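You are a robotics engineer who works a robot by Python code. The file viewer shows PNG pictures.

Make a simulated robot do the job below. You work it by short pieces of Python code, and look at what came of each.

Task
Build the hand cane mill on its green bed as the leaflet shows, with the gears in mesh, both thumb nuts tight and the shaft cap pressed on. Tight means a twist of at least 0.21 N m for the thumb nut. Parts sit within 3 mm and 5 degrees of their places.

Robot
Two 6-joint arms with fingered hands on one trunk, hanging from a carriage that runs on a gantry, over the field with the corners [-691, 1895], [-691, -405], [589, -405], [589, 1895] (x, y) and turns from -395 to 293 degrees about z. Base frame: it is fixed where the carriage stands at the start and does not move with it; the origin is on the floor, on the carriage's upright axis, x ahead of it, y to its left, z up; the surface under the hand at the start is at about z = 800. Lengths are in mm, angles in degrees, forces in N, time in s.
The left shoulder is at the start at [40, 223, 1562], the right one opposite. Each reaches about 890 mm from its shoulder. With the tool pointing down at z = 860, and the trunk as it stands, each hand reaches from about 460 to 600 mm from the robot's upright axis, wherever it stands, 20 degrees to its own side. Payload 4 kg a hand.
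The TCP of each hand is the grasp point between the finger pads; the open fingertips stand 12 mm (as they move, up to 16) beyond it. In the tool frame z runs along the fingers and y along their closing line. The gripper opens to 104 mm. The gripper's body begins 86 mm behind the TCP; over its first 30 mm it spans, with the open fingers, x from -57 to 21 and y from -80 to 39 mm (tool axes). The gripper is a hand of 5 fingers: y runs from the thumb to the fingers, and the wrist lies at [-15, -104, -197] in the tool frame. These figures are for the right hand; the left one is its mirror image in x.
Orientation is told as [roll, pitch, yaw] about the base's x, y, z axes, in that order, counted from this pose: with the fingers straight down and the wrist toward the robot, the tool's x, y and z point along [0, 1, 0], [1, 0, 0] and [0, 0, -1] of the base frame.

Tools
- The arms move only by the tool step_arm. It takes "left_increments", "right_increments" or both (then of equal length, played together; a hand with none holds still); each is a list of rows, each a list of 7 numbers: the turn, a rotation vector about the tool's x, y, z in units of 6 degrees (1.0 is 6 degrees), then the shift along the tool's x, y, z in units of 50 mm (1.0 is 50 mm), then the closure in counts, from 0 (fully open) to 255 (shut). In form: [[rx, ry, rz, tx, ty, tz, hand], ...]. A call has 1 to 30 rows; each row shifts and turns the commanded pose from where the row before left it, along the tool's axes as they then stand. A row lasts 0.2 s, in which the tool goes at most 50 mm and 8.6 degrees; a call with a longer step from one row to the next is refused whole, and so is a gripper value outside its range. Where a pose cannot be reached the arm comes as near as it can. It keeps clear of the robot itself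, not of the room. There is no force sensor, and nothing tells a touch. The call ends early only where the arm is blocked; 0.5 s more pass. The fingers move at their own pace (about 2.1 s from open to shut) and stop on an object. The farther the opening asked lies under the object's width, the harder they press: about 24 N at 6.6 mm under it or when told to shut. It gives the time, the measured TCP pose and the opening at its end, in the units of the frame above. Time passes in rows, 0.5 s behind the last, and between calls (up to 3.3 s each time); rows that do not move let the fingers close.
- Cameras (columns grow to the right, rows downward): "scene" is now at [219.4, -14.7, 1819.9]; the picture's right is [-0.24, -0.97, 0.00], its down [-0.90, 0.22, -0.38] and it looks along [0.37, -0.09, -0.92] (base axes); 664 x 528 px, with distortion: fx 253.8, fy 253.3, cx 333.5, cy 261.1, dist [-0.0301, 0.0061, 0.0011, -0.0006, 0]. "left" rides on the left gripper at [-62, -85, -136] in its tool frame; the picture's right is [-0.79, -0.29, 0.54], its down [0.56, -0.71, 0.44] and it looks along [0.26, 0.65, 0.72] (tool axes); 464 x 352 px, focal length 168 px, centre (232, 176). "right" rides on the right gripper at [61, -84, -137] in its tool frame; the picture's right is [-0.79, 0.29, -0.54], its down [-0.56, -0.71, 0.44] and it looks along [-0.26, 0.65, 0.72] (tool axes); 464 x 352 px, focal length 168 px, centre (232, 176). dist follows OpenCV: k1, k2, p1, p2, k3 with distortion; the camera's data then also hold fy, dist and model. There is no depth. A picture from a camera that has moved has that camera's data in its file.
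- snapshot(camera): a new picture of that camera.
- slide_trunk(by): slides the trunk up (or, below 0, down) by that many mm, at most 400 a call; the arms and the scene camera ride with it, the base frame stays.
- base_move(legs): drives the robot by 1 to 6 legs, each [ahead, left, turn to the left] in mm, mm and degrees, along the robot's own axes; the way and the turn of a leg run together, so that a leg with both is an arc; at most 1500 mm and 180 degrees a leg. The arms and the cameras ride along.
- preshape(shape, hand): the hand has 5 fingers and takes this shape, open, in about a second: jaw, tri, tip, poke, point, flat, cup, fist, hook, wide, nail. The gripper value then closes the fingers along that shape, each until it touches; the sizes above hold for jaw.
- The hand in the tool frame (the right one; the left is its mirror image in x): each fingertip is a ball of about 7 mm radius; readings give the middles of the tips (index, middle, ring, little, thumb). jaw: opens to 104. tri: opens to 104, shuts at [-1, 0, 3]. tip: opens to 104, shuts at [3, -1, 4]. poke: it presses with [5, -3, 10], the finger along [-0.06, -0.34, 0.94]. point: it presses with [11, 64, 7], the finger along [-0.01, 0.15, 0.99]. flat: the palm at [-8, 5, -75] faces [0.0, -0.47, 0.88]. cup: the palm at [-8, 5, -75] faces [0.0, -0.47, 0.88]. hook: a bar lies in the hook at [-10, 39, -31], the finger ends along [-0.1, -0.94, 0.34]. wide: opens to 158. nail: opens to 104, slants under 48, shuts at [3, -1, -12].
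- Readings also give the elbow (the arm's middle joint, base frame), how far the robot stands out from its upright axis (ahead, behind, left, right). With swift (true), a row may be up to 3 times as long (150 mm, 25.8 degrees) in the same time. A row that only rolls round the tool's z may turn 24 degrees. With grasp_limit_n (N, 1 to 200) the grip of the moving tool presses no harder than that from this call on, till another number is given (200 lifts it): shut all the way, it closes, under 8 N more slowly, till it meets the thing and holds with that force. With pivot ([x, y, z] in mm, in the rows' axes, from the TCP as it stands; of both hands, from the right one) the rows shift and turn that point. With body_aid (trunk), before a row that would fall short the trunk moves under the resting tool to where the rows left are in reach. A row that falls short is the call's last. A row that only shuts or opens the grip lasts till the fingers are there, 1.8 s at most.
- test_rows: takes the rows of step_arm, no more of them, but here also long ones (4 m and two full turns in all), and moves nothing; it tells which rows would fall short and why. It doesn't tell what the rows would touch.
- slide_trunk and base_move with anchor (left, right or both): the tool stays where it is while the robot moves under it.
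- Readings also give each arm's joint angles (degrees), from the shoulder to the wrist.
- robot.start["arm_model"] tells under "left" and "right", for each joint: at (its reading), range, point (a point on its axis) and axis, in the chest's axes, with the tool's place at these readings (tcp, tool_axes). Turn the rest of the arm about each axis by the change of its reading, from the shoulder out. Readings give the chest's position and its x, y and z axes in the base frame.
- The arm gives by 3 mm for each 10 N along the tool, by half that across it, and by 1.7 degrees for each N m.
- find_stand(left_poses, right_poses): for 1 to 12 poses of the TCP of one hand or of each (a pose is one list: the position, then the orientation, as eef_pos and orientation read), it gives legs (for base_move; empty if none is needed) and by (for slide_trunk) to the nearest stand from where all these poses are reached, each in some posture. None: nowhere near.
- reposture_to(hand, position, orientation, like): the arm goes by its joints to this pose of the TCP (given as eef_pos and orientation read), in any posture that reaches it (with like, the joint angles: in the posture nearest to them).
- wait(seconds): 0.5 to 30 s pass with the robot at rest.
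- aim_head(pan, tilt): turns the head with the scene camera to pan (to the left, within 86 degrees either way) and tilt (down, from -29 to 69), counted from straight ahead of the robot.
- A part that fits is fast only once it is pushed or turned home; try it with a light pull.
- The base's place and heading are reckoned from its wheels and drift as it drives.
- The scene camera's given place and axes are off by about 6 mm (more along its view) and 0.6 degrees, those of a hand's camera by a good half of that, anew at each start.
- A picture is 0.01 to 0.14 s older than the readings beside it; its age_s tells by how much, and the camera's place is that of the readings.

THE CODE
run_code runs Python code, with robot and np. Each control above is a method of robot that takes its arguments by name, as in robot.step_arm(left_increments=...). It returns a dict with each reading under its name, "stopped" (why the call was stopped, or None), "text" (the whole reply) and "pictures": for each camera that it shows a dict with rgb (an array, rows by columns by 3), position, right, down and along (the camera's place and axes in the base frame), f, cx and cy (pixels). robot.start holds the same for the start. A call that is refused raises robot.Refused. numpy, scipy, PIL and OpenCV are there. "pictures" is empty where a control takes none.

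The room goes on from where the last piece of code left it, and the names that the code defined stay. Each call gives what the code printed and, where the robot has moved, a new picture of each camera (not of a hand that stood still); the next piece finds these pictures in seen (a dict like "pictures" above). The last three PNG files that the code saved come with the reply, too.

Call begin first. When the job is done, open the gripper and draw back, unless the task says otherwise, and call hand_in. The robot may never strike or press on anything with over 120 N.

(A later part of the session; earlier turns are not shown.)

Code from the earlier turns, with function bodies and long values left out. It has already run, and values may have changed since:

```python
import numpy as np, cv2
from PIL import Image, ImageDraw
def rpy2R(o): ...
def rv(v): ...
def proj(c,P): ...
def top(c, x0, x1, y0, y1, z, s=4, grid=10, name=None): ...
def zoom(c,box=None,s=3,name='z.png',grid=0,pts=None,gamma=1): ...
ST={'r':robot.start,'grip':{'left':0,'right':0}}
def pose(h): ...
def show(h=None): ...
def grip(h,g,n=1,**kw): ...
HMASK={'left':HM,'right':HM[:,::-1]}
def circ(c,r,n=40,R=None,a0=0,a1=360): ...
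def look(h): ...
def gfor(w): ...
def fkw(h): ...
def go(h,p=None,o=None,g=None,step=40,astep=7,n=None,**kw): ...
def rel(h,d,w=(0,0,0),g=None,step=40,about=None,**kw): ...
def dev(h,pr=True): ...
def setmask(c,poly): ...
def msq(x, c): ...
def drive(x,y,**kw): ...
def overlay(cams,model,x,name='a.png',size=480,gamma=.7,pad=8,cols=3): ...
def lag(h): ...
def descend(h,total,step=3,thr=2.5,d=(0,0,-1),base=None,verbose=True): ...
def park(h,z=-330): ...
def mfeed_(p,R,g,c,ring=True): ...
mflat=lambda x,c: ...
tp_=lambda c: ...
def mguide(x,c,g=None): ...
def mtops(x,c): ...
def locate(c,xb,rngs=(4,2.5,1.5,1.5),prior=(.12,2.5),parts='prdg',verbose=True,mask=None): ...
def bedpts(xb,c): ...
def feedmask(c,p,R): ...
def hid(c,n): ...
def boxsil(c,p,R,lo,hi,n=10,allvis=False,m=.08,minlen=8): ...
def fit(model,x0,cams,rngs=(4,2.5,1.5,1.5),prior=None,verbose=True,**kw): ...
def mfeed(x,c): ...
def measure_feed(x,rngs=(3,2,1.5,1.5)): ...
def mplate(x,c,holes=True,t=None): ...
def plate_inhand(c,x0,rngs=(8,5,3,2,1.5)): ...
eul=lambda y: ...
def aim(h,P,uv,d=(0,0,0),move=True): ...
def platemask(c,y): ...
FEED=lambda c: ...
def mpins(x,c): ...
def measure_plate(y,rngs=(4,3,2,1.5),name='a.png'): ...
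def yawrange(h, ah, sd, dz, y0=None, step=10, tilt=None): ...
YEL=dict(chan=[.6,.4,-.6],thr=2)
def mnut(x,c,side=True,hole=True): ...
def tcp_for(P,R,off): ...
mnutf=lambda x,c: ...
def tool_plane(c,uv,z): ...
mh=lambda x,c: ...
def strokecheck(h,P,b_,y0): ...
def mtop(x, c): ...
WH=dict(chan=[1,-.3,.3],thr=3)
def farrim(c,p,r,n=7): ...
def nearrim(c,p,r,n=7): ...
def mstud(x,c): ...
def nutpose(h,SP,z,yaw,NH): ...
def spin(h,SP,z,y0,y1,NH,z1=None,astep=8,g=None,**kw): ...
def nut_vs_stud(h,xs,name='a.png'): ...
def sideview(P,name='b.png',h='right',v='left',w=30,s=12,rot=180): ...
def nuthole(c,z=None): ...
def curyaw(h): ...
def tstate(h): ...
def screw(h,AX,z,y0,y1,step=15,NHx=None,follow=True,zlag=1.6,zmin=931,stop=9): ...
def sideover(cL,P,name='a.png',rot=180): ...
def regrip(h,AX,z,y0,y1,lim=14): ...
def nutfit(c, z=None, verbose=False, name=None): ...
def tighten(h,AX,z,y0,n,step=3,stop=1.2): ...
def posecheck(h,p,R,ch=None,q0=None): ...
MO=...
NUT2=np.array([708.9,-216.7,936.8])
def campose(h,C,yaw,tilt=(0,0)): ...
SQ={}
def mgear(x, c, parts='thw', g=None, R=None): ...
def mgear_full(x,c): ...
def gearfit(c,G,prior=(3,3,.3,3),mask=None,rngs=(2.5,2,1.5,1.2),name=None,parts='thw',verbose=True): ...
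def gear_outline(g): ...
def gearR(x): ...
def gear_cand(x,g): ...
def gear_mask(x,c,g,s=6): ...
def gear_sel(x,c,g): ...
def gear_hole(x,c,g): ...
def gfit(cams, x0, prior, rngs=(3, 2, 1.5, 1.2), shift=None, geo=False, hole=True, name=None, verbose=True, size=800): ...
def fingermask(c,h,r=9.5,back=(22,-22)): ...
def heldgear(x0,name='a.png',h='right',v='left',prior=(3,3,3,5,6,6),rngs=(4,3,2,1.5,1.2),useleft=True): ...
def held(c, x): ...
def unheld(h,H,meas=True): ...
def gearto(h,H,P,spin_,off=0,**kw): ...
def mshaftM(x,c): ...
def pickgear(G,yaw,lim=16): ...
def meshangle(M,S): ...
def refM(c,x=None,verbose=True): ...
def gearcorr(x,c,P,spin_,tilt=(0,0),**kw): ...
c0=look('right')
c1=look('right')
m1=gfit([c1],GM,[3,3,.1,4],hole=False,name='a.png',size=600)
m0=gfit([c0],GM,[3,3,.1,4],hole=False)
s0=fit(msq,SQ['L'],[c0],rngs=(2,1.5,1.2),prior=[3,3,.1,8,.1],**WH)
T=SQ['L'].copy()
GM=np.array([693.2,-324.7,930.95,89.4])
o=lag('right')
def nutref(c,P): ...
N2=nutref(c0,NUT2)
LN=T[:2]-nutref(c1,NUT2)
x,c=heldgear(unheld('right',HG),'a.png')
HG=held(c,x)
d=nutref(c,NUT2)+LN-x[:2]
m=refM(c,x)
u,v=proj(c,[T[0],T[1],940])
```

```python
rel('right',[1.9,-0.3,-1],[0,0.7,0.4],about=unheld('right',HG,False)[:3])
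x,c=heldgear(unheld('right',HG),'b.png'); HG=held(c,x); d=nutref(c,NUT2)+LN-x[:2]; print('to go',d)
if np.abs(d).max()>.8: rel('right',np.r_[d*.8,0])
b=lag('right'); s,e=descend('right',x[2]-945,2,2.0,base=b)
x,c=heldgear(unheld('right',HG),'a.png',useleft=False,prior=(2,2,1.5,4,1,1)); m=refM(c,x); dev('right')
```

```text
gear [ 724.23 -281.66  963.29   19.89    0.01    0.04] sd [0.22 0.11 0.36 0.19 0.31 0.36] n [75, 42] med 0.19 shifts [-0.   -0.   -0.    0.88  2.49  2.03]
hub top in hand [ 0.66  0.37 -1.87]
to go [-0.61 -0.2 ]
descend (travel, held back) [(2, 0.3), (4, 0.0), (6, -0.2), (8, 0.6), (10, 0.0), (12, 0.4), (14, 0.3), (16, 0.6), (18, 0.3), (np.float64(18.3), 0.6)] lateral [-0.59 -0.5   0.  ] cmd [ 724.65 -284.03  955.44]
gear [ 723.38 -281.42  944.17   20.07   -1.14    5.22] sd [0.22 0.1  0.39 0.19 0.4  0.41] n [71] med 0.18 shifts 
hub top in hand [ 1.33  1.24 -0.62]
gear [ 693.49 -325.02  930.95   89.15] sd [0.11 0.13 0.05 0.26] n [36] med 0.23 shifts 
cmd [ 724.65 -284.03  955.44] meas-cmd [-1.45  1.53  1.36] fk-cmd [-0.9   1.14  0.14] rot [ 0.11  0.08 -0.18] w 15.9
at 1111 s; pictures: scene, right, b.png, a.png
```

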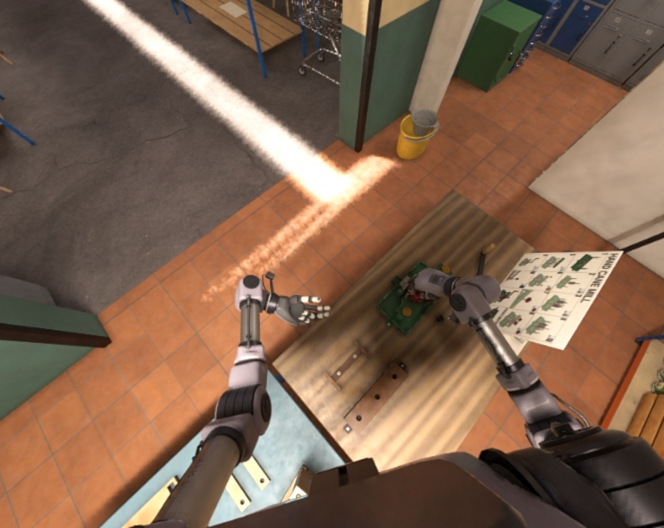

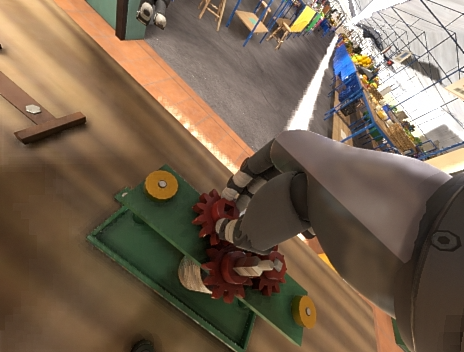

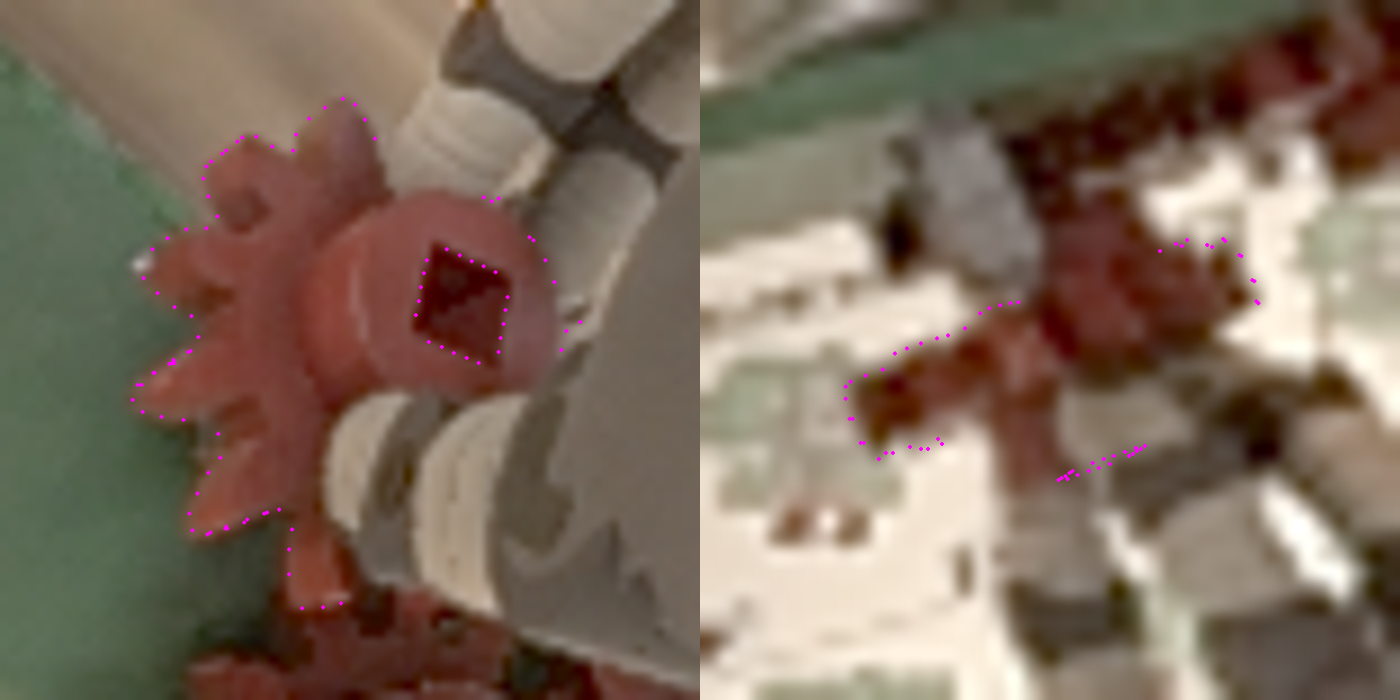

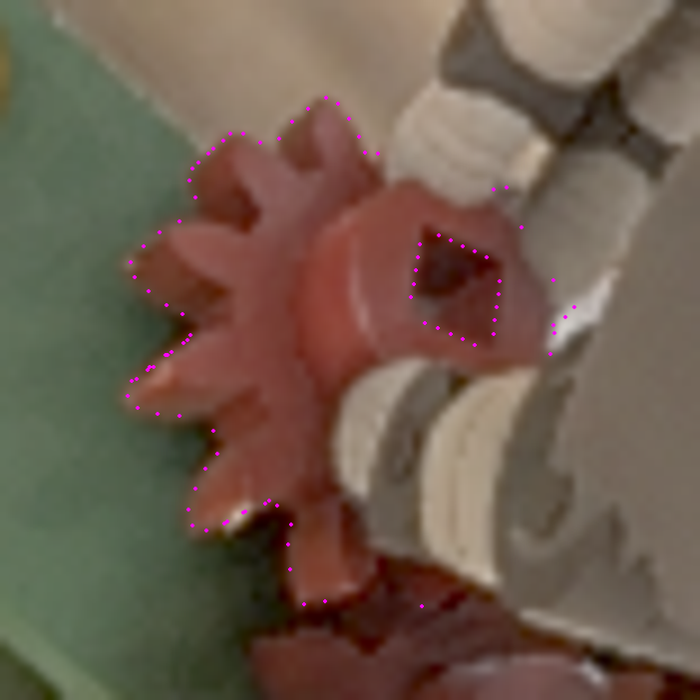

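```python
HG=held(c,x); tgt=5.4
rel('right',[0,0,0],[0,0,tgt-x[3]-.5],about=unheld('right',HG,False)[:3],astep=2)
x,c=heldgear(unheld('right',HG),'a.png',useleft=False,prior=(2,2,1.5,4,2,2)); HG=held(c,x); dev('right'); m=refM(c,x); print(meshangle(m,x))
c,cL=sideview(np.r_[T[:2],938],'b.png',w=45,s=8)
```

```text
gear [ 723.24 -281.71  944.84   14.05   -0.89    4.14] sd [0.21 0.16 0.42 0.22 0.48 0.53] n [68] med 0.17 shifts 
hub top in hand [ 2.4  -0.81 -1.21]
cmd [ 724.32 -284.04  955.44] meas-cmd [ 0.88 -0.26  0.76] fk-cmd [-0.37  1.28 -0.22] rot [-0.   -0.34 -0.01] w 14.0
gear [ 694.46 -326.27  930.95   88.99] sd [0.09 0.15 0.05 0.25] n [36] med 0.21 shifts 
(np.float64(10.279052722537088), np.float64(57.136417616734605))
at 1114 s; pictures: scene, right, a.png, b.png
```

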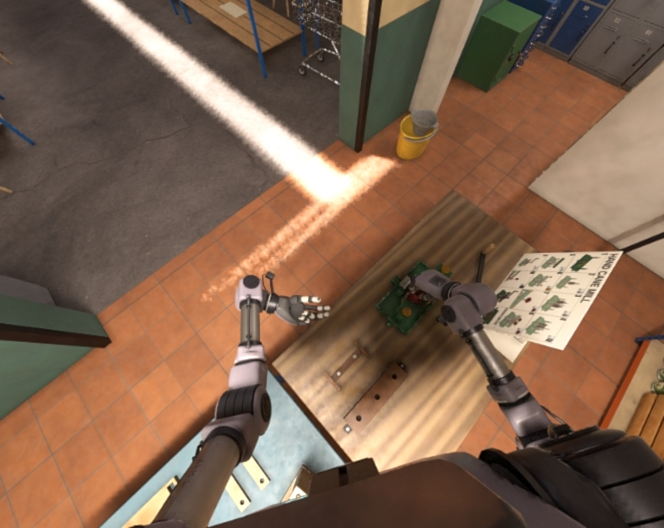

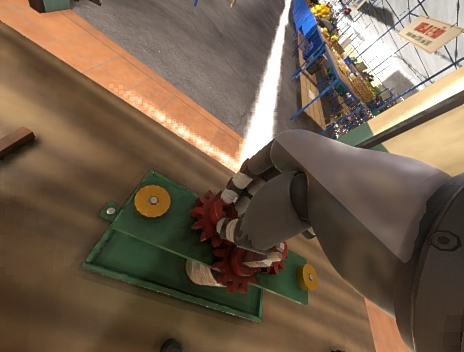

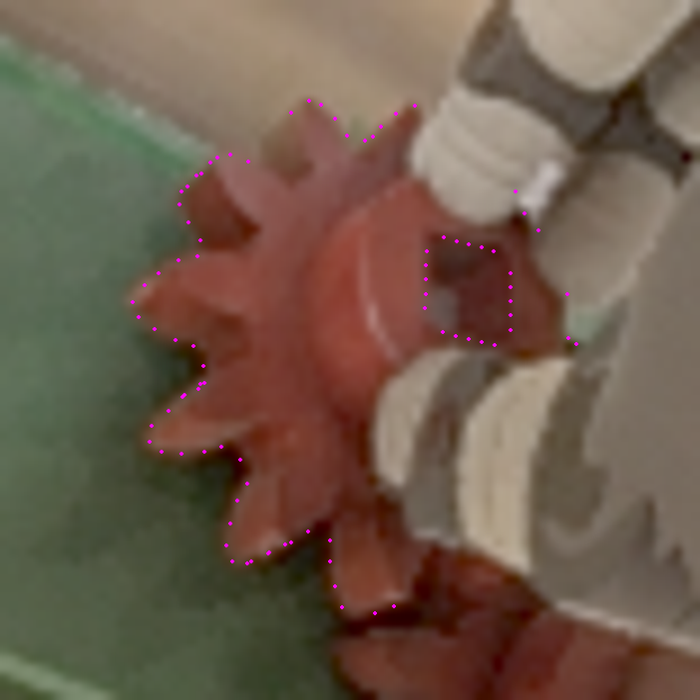

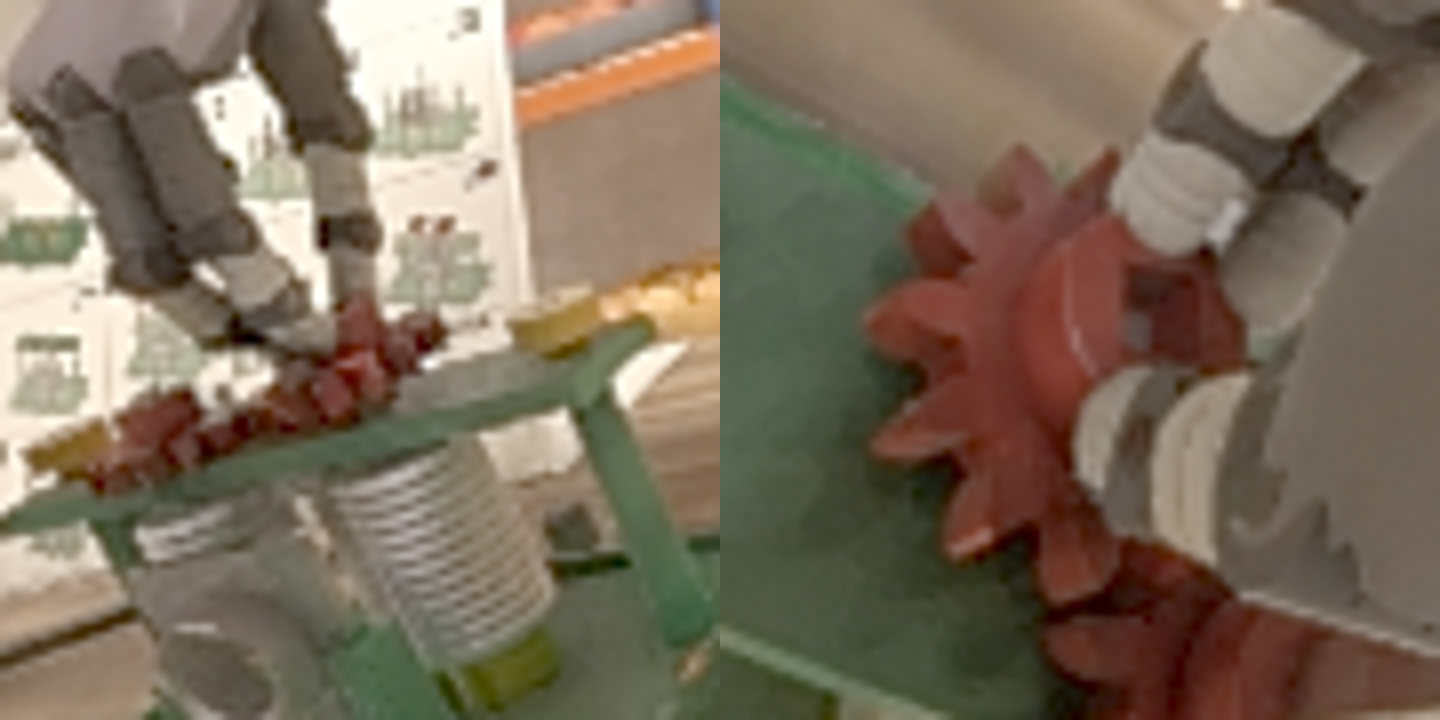

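```python
print(ST['r']['right_fingertips']); grip('right',gfor(40)); dev('right'); print(ST['r']['right_fingertips'])
c=setmask(look('right'),MO); x=gfit([c],np.r_[x[:2],942,x[3],0,0],(2,2,3,5,3,3),rngs=(4,3,2,1.5,1.2),name='a.png',size=700); p,R=c['tcp']; print(R.T@(x[:3]+gearR(x)[:,2]*13-p))
c,cL=sideview(np.r_[T[:2],938],'b.png',w=45,s=8)
```

```text
[[6.7, 14.1, 3.4], [-10.4, 13.1, 2.8], [-27.7, -3.3, -65.9], [-42.9, -7.5, -71.5], [-0.6, -14.4, 2.7]]
cmd [ 724.32 -284.04  955.44] meas-cmd [-1.42  2.34 -0.04] fk-cmd [-0.22  2.4  -0.08] rot [ 0.1  -0.25  0.09] w 40.0
[[7.9, 26.6, 3.7], [-9.5, 26.6, 3.3], [-26.5, -7.0, -55.2], [-42.1, -9.5, -61.3], [0.0, -28.5, 2.4]]
gear [ 723.21 -280.97  938.37   16.46   -5.14    4.3 ] sd [0.2  0.15 0.38 0.19 0.4  0.37] n [75] med 0.15 shifts 
[2.3  0.09 4.23]
at 1117 s; pictures: scene, right, a.png, b.png
```

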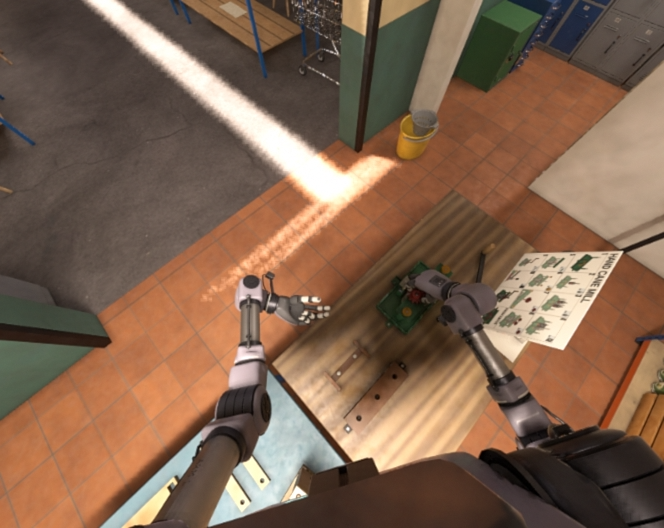

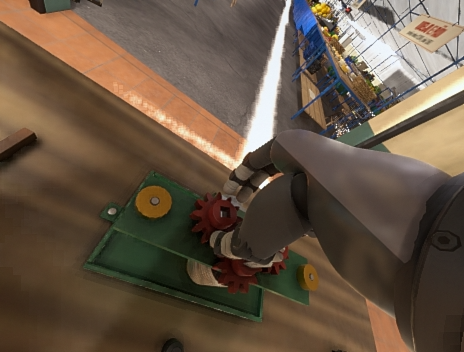

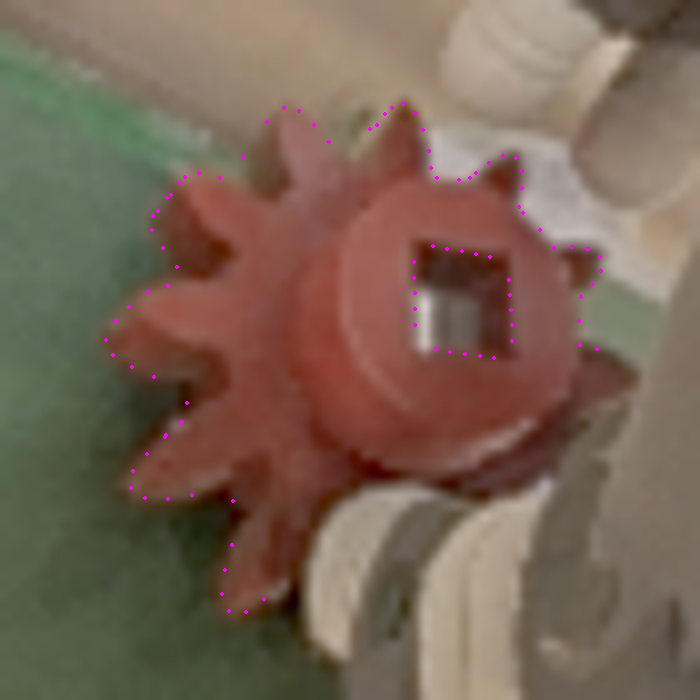

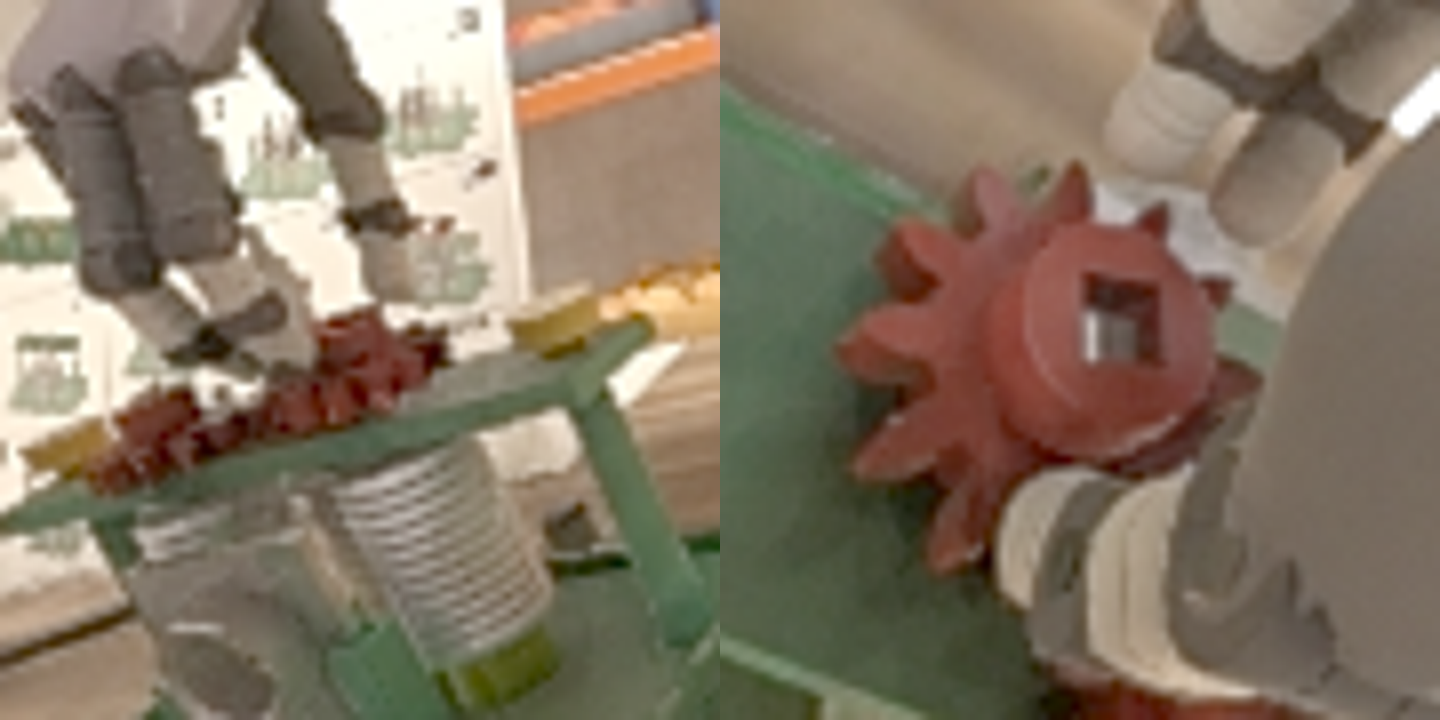

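```python
rel('right',[0,0,4]); o=lag('right'); hub=x[:3]+gearR(x)[:,2]*13
R=rv([-3.5,3,0])@rpy2R([0,0,14]); go('right',hub-R@[-0.7,0.8,4]-o,R,astep=4)
def mL(x,name='a.png'):
    c=setmask(look('right'),MO); x=gfit([c],x,(2,2,2,4,2,2),rngs=(3,2,1.5,1.2),name=name,size=600); p,R=c['tcp']; ih=R.T@(x[:3]+gearR(x)[:,2]*13-p); print('hub in hand',ih); return x,ih,c
x,ih,c=mL(x); d=ih-[-0.7,0.8,-0.8]; rel('right',R@[d[0],d[1],0]); b=lag('right'); descend('right',d[2],1.5,1.4,base=b)
x,ih,c=mL(x,'b.png'); grip('right',gfor(33)); grip('right',255,grasp_limit_n=16); dev('right'); print(ST['r']['right_fingertips'])
x,c=heldgear(x,'a.png',useleft=False,prior=(2,2,1.5,4,2,2)); HG=held(c,x)
```

```text
gear [ 724.13 -281.43  939.55   15.87   -6.14    5.1 ] sd [0.26 0.12 0.43 0.21 0.4  0.43] n [64] med 0.13 shifts 
hub in hand [-0.35  1.3   2.66]
descend (travel, held back) [(1.5, 0.1), (3.0, -1.0), (np.float64(3.5), -0.5)] lateral [0.82 0.43 0.  ] cmd [ 723.9  -280.1   951.02]
gear [ 723.44 -281.28  939.9    15.55   -6.54    5.24] sd [0.26 0.12 0.44 0.18 0.4  0.4 ] n [59] med 0.1 shifts 
hub in hand [-0.14  0.3  -1.39]
cmd [ 723.9  -280.1   951.02] meas-cmd [ 0.3   0.5  -0.42] fk-cmd [ 0.22  1.15 -0.14] rot [-0.11 -0.09  0.3 ] w 19.6
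[[7.4, 16.0, 4.3], [-9.9, 16.5, 3.3], [-25.9, -6.4, -61.9], [-41.3, -9.9, -66.9], [-0.5, -17.0, 2.4]]
gear [ 723.7  -281.5   939.61   16.16   -5.8     4.04] sd [0.22 0.12 0.41 0.25 0.48 0.56] n [59] med 0.16 shifts 
hub top in hand [-0.73  0.03 -1.35]
at 1124 s; pictures: scene, right, b.png, a.png
```

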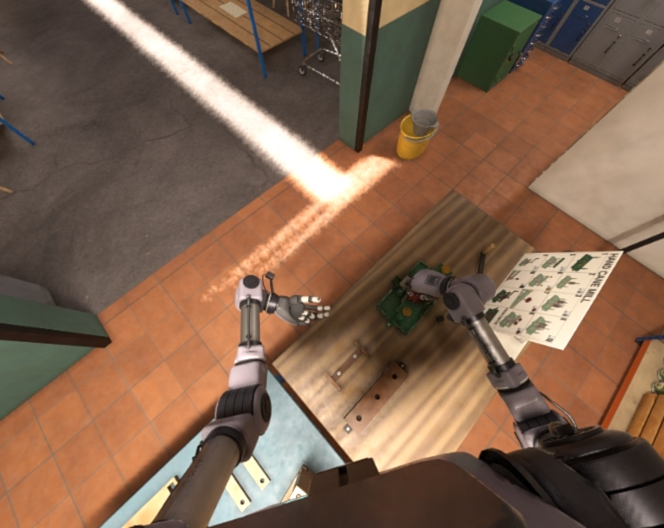

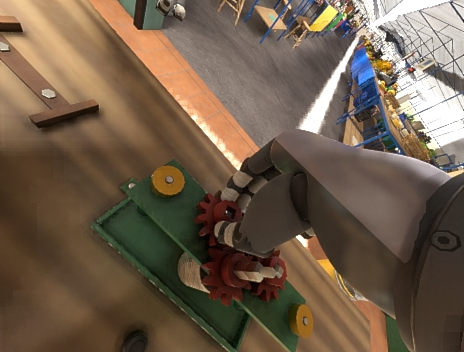

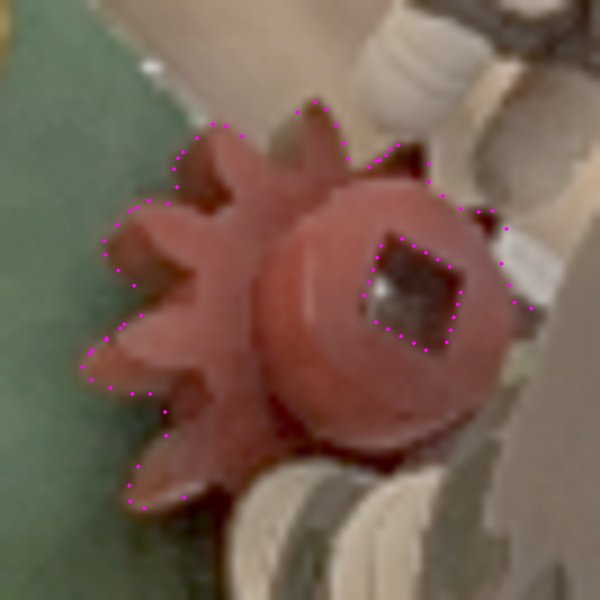

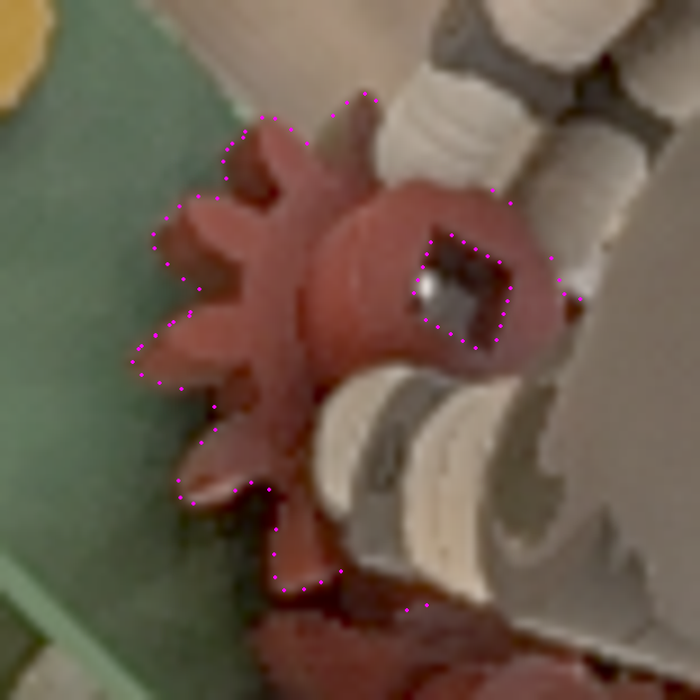

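```python
gearcorr(x,c,np.r_[x[:2]+[-.4,-.4],x[2]+3],x[3],astep=2); x,c=heldgear(unheld('right',HG),'b.png',useleft=False,prior=(2,2,1.5,4,2,2)); HG=held(c,x); dev('right')
rel('right',[0,0,0],[0,0,5.4-x[3]-1],about=unheld('right',HG,False)[:3],astep=2)
x,c=heldgear(unheld('right',HG),'a.png',useleft=False,prior=(2,2,1.5,4,2,2)); HG=held(c,x); dev('right'); m=refM(c,x)
```

```text
gear [ 722.8  -281.89  942.34   15.03   -2.49    0.22] sd [0.25 0.09 0.43 0.27 0.49 0.52] n [58] med 0.12 shifts 
hub top in hand [-0.87 -0.21 -1.39]
cmd [ 722.69 -281.66  954.09] meas-cmd [-0.29  1.16 -0.29] fk-cmd [-0.43  1.12 -0.78] rot [-0.1   0.04 -0.1 ] w 18.6
gear [ 722.83 -281.78  941.59    6.1    -0.39    1.54] sd [0.24 0.12 0.43 0.24 0.47 0.48] n [59] med 0.15 shifts 
hub top in hand [-0.81  0.48 -1.04]
cmd [ 722.96 -281.7   954.09] meas-cmd [-0.36  1.2  -0.39] fk-cmd [-0.32  1.47 -0.91] rot [ 0.13 -0.23 -0.07] w 18.6
gear [ 693.39 -324.24  930.95   90.22] sd [0.09 0.13 0.05 0.2 ] n [42] med 0.25 shifts
at 1128 s; pictures: scene, right, b.png, a.png
```

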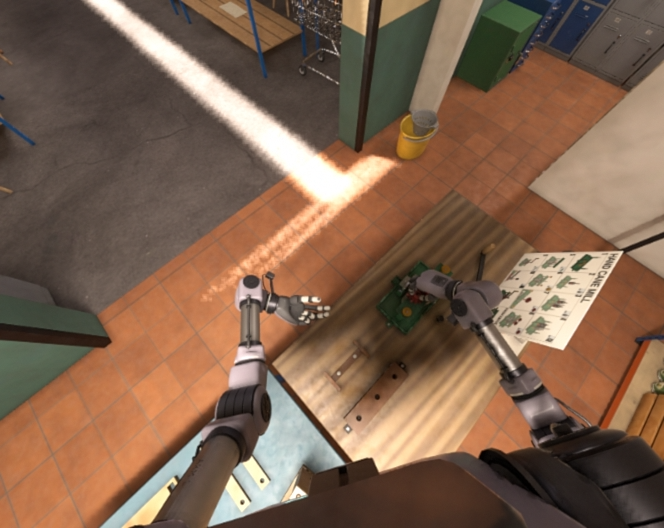

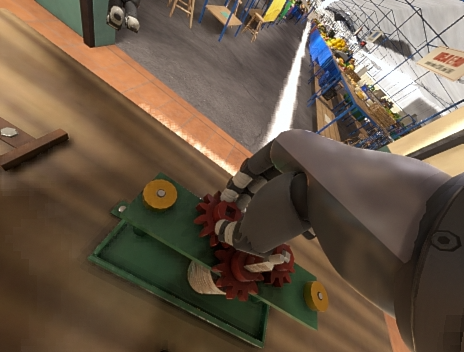

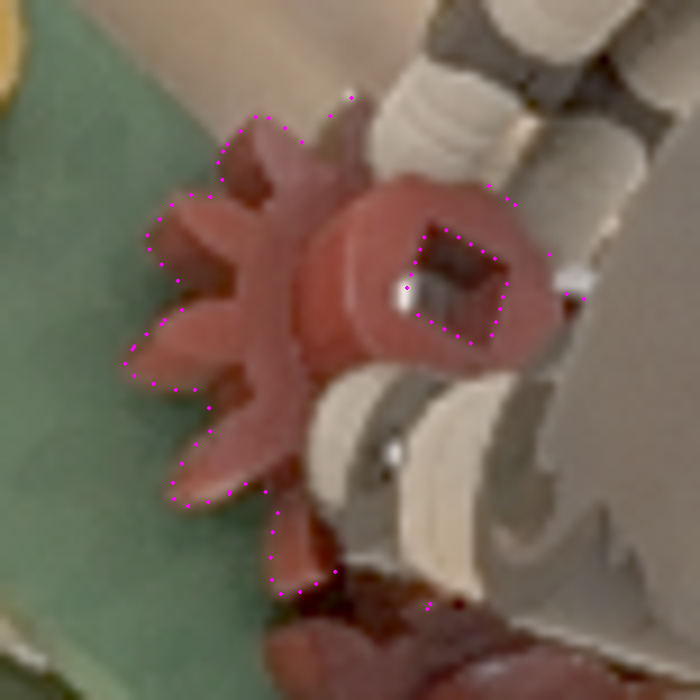

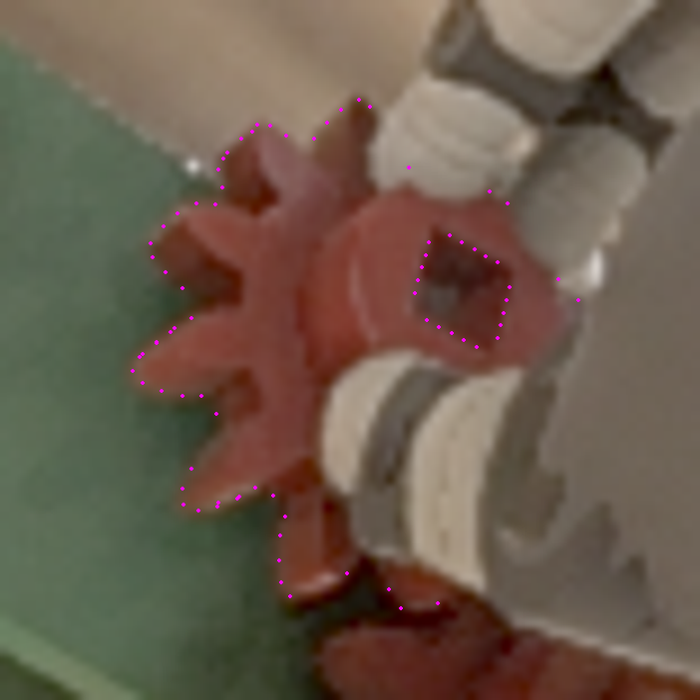

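```python
rel('right',[0,0,0],[0,0,-1.2],about=unheld('right',HG,False)[:3]); b=lag('right')
s,e=descend('right',15,1.5,1.8,base=b); print(pose('right')[0],fkw('right')[0])
x,c=heldgear(unheld('right',HG),'a.png',useleft=False,prior=(2,2,1.5,4,2,2))
c,cL=sideview(np.r_[T[:2],932],'b.png',w=45,s=8)
```

```text
descend (travel, held back) [(1.5, 0.5), (3.0, 0.7), (4.5, 0.8), (6.0, 0.0), (7.5, 0.7), (9.0, 0.4), (10.5, 0.5), (12.0, 1.3), (13.5, 2.2)] lateral [0.75 0.19 0.  ] cmd [ 722.98 -281.69  940.59]
[ 724.3 -279.8  942.8] [ 723.05 -280.24  941.93]
gear [ 724.01 -281.7   929.45    6.53   -0.04   -0.08] sd [0.26 0.12 0.44 0.28 0.53 0.52] n [58] med 0.13 shifts 
hub top in hand [-1.44 -0.01  0.57]
at 1135 s; pictures: scene, right, a.png, b.png
```

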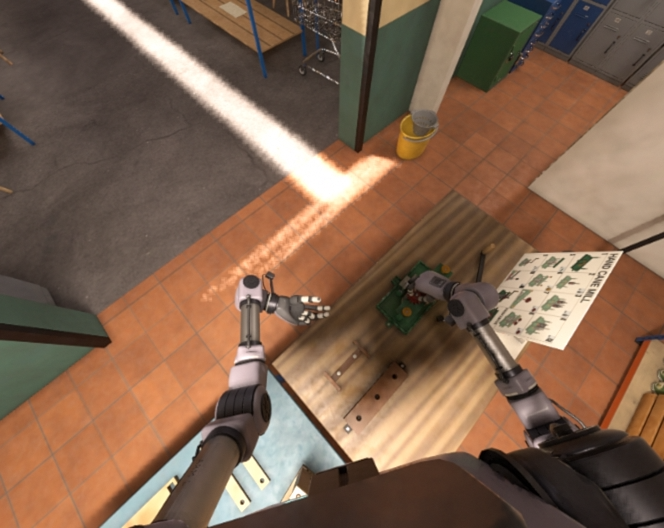

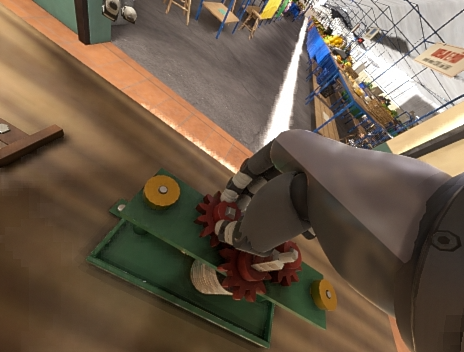

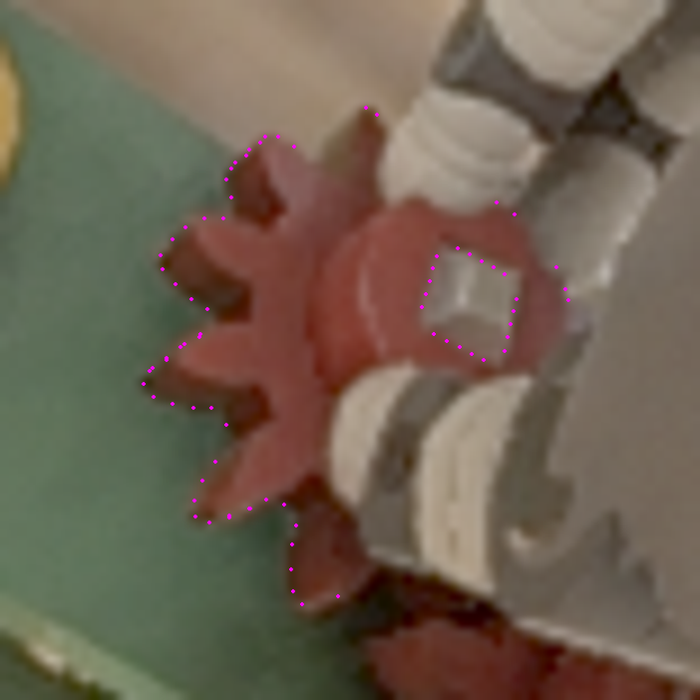

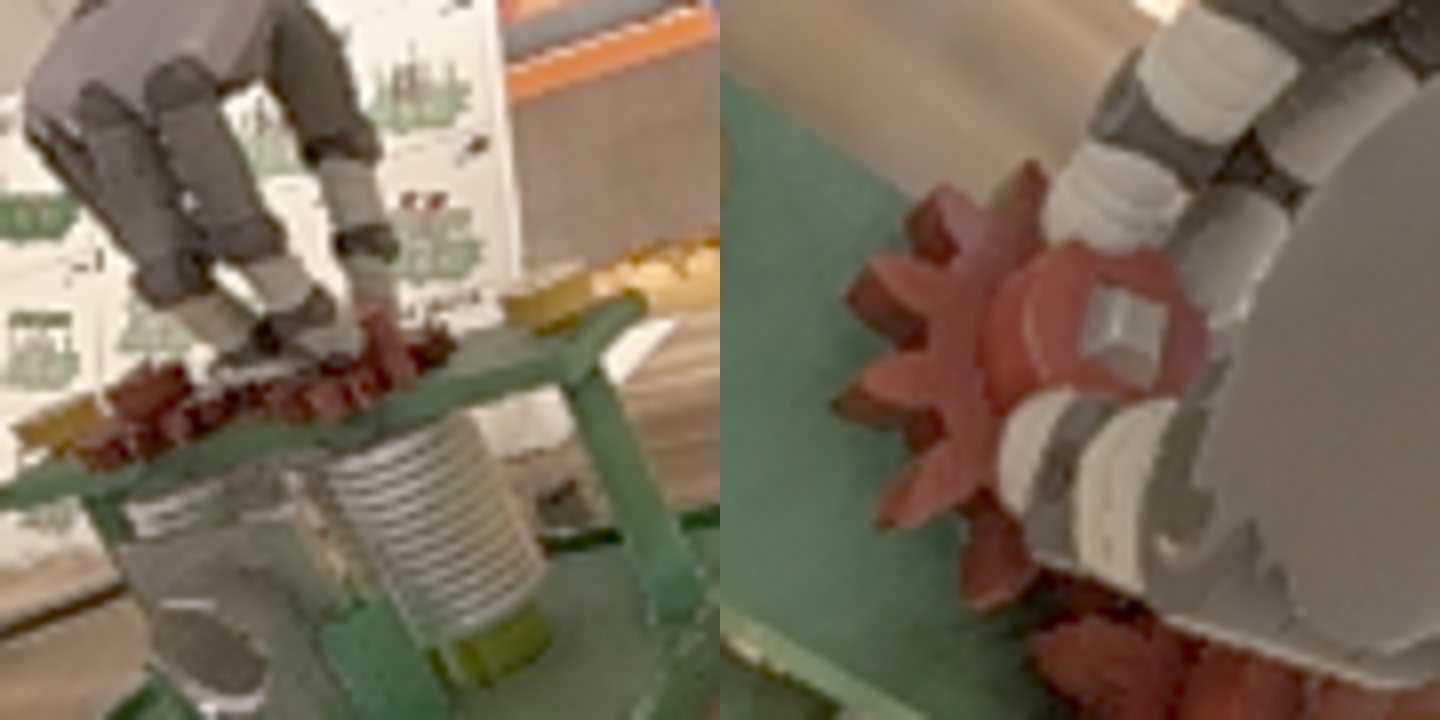

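```python
rel('right',[0,0,2.5]); grip('right',gfor(36)); rel('right',[0,0,20],step=8); rel('right',[0,0,65],step=20)
go('right',*campose('right',[700,-318,1165],5),step=25); c0=look('right'); c0['mask']=HMASK['right']
top(c0,655,765,-410,-240,931,s=7,grid=0,name='c.png')
go('right',[730,-325,1040],[0,0,0]); c1=look('right'); c1['mask']=HMASK['right']
GG={}
for k,x0 in(('M',GM),('L',[723.3,-281.9,931,6]),('R',[722.9,-368.5,931,-6])):
    GG[k]=gfit([c0,c1],np.r_[x0,0,0],[3,3,3,4,3,3],hole=False,shift=[.4,.4])
```

```text
gear [ 693.48 -325.09  930.07   89.33    1.32    1.6 ] sd [0.29 0.29 0.45 0.06 0.45 0.46] n [151, 99] med 0.17 shifts [-0.17 -0.11 -0.33  0.16  0.12  0.35]
gear [ 723.36 -282.21  929.2     6.64    0.53   -0.69] sd [0.29 0.29 0.45 0.07 0.44 0.44] n [140, 133] med 0.17 shifts [-0.02 -0.19 -0.27  0.01  0.2   0.3 ]
gear [ 723.83 -369.4   928.65   -6.26   -3.27   -0.02] sd [0.32 0.33 0.58 0.1  0.66 0.56] n [142, 32] med 0.19 shifts [-0.09 -0.06 -0.02  0.08  0.07  0.06]
at 1143 s; pictures: scene, right, c.png
```

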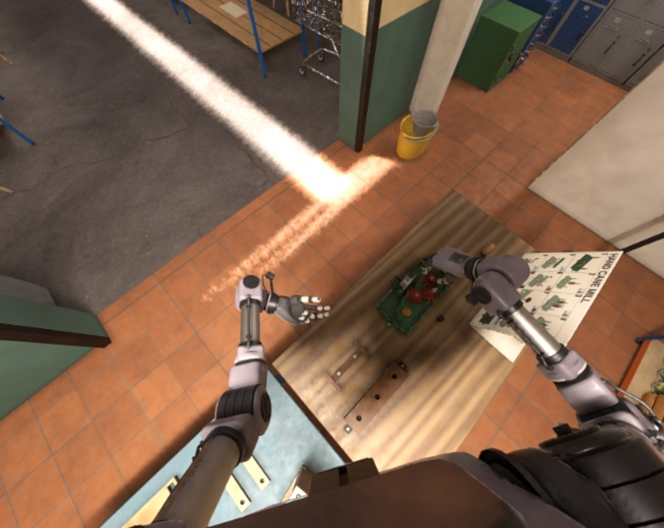

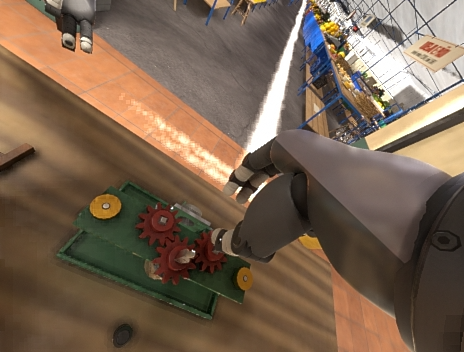

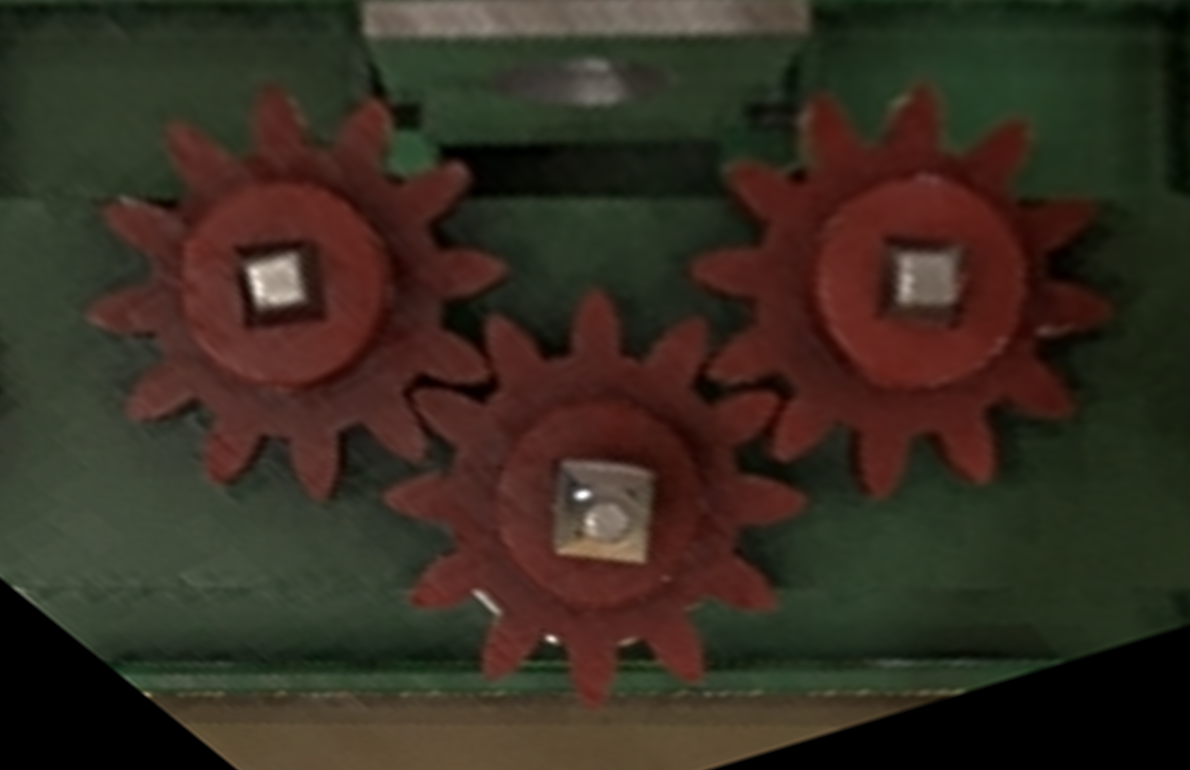

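```python
go('right',[800,-300,1060],[0,0,0]); drive(585,-60); show()
for p,o in(([720,-620,980],[0,0,-20]),([660,-620,930],[0,0,-40]),([620,-560,930],[0,0,-60])): posecheck('right',p,rpy2R(o))
```

```text
left [906.9, -276.4, 990.8] [152.3, 69.0, -166.3] w 70.7 tri q [16.9, -6.6, 0.0, 61.1, 61.3, -104.6, 82.3] elb [823.7, 11.7, 1175.2]
right [799.2, -552.1, 1060.4] [0.0, 0.1, 0.1] w 36.1 tri q [-6.1, 26.8, 0.0, 119.4, 38.8, -74.6, -16.2] elb [426.4, -407.6, 1186.6]
base [584.5, -64.1, -30.3] chest [583.7, -61.5, 1495.3] t 1146.0
[ 720 -620  980] [  0.   0. -20.] q [-18.  36. 108.  34. -50.  -0.] e 0.0 leaf hand/arm 189 152 elbow [ 356. -419. 1220.]
[ 660 -620  930] [  0.   0. -40.] q [-26.  31. 102.  14. -40.  25.] e 0.0 leaf hand/arm 106 131 elbow [ 330. -377. 1216.]
[ 620 -560  930] [  0.   0. -60.] q [-35.  21. 109. -12. -46.  52.] e 0.0 leaf hand/arm 76 122 elbow [ 308. -301. 1214.]
at 1146 s; pictures: scene, right, left
```

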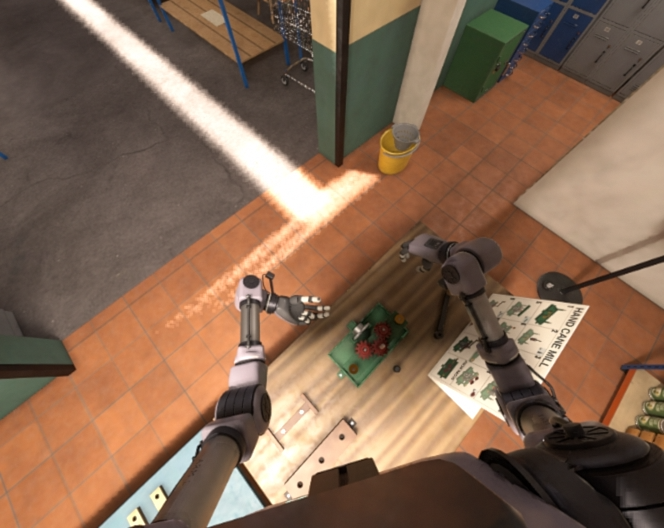

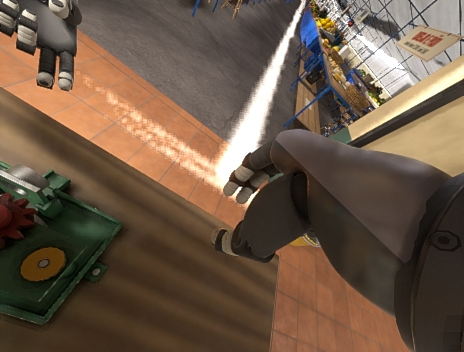

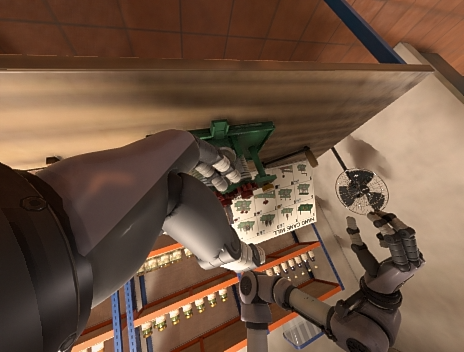

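```python
CV=[]
go('right',[720,-620,990],[0,0,-20]); 
for C,yw in(([610,-600,1100],-20),([572,-527,1040],-50),([640,-500,1060],-90)):
    p,R=campose('right',C,yw); posecheck('right',p,R); go('right',p+[0,0,25],R); go('right',p,R); CV.append(look('right'))
ims=[top(c,530,680,-730,-480,820,s=3,grid=20) for c in CV[:1]]
o=Image.new('RGB',(1392,1056))
for i,c in enumerate(CV):
    o.paste(zoom(c,(0,120,232,352),3,None,gamma=.45).resize((696,696)).crop((0,0,696,696)).resize((528,528)),(i%2*528,i//2*528))
o.paste(ims[0],(528,528)); o.save('a.png')
```

```text
[ 668. -687.  964.] [  0.   0. -20.] q [-20.  47.  97.  50. -39.  -7.] e 0.0 leaf hand/arm 136 170 elbow [ 335. -466. 1264.]
[ 579. -631.  904.] [  0.   0. -50.] q [-35.  35.  96.   3. -29.  46.] e 0.0 leaf hand/arm 24 108 elbow [ 288. -378. 1248.]
[ 578. -584.  924.] [  0.   0. -90.] q [-32.  20. 105. -21. -61.  81.] e 0.0 leaf hand/arm 59 120 elbow [ 318. -303. 1207.]
at 1155 s; pictures: scene, right, a.png
```

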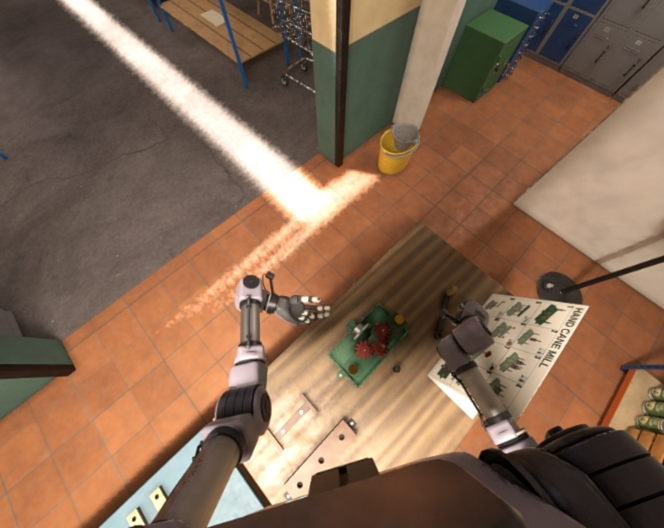

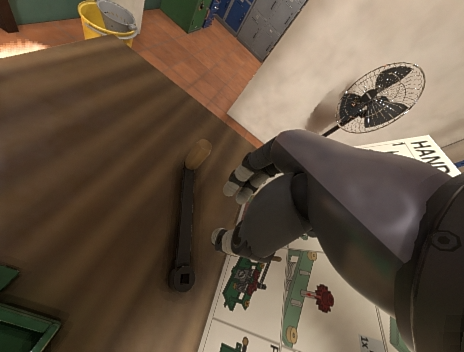

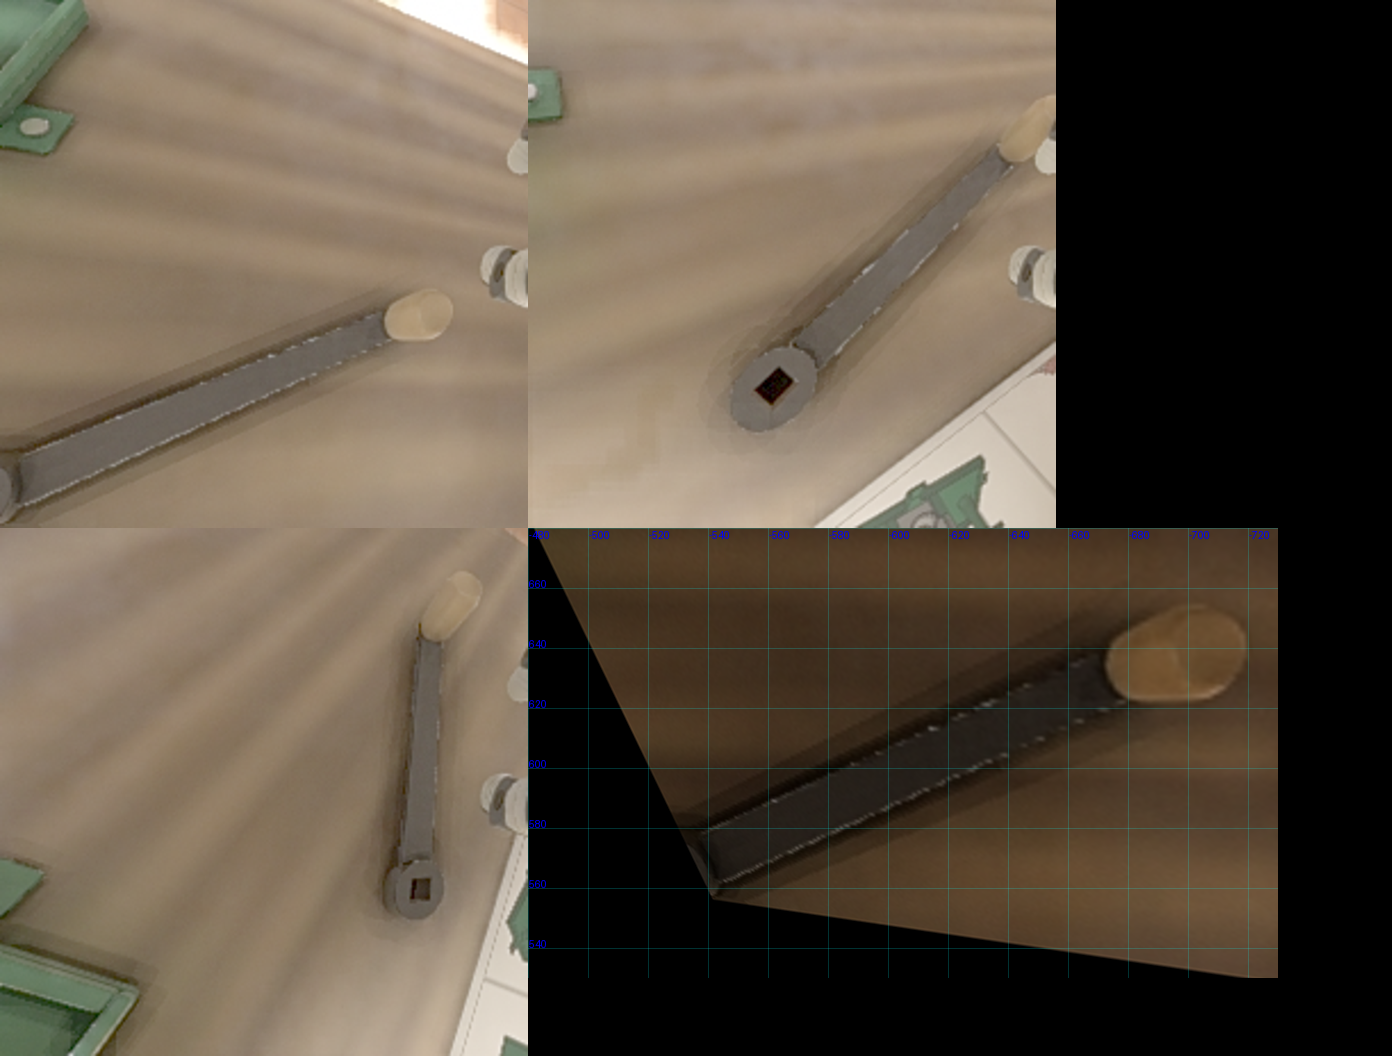

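```python
go('right',[640,-570,960],[0,0,-100])
p,R=campose('right',[800,-560,990],-140); posecheck('right',p,R); go('right',p+[0,0,90],R); go('right',p+[0,0,10],R); CV.append(look('right')); c=CV[-1]; print(c['position'])
uv=proj(c,[[568,-522,820],[635,-681,850]]); print(uv); m=uv.mean(0)
zoom(c,(m[0]-90,m[1]-90,m[0]+90,m[1]+90),6,'a.png',gamma=.45,grid=10)
```

```text
[ 696. -567.  854.] [   0.    0. -140.] q [  2.   0.  68. -34. -85. 117.] e 0.0 leaf hand/arm 96 217 elbow [ 540. -297. 1152.]
[ 798.61 -561.59 1002.14]
[[282.65 219.12]
 [221.74 127.22]]
at 1159 s; pictures: scene, right, a.png
```

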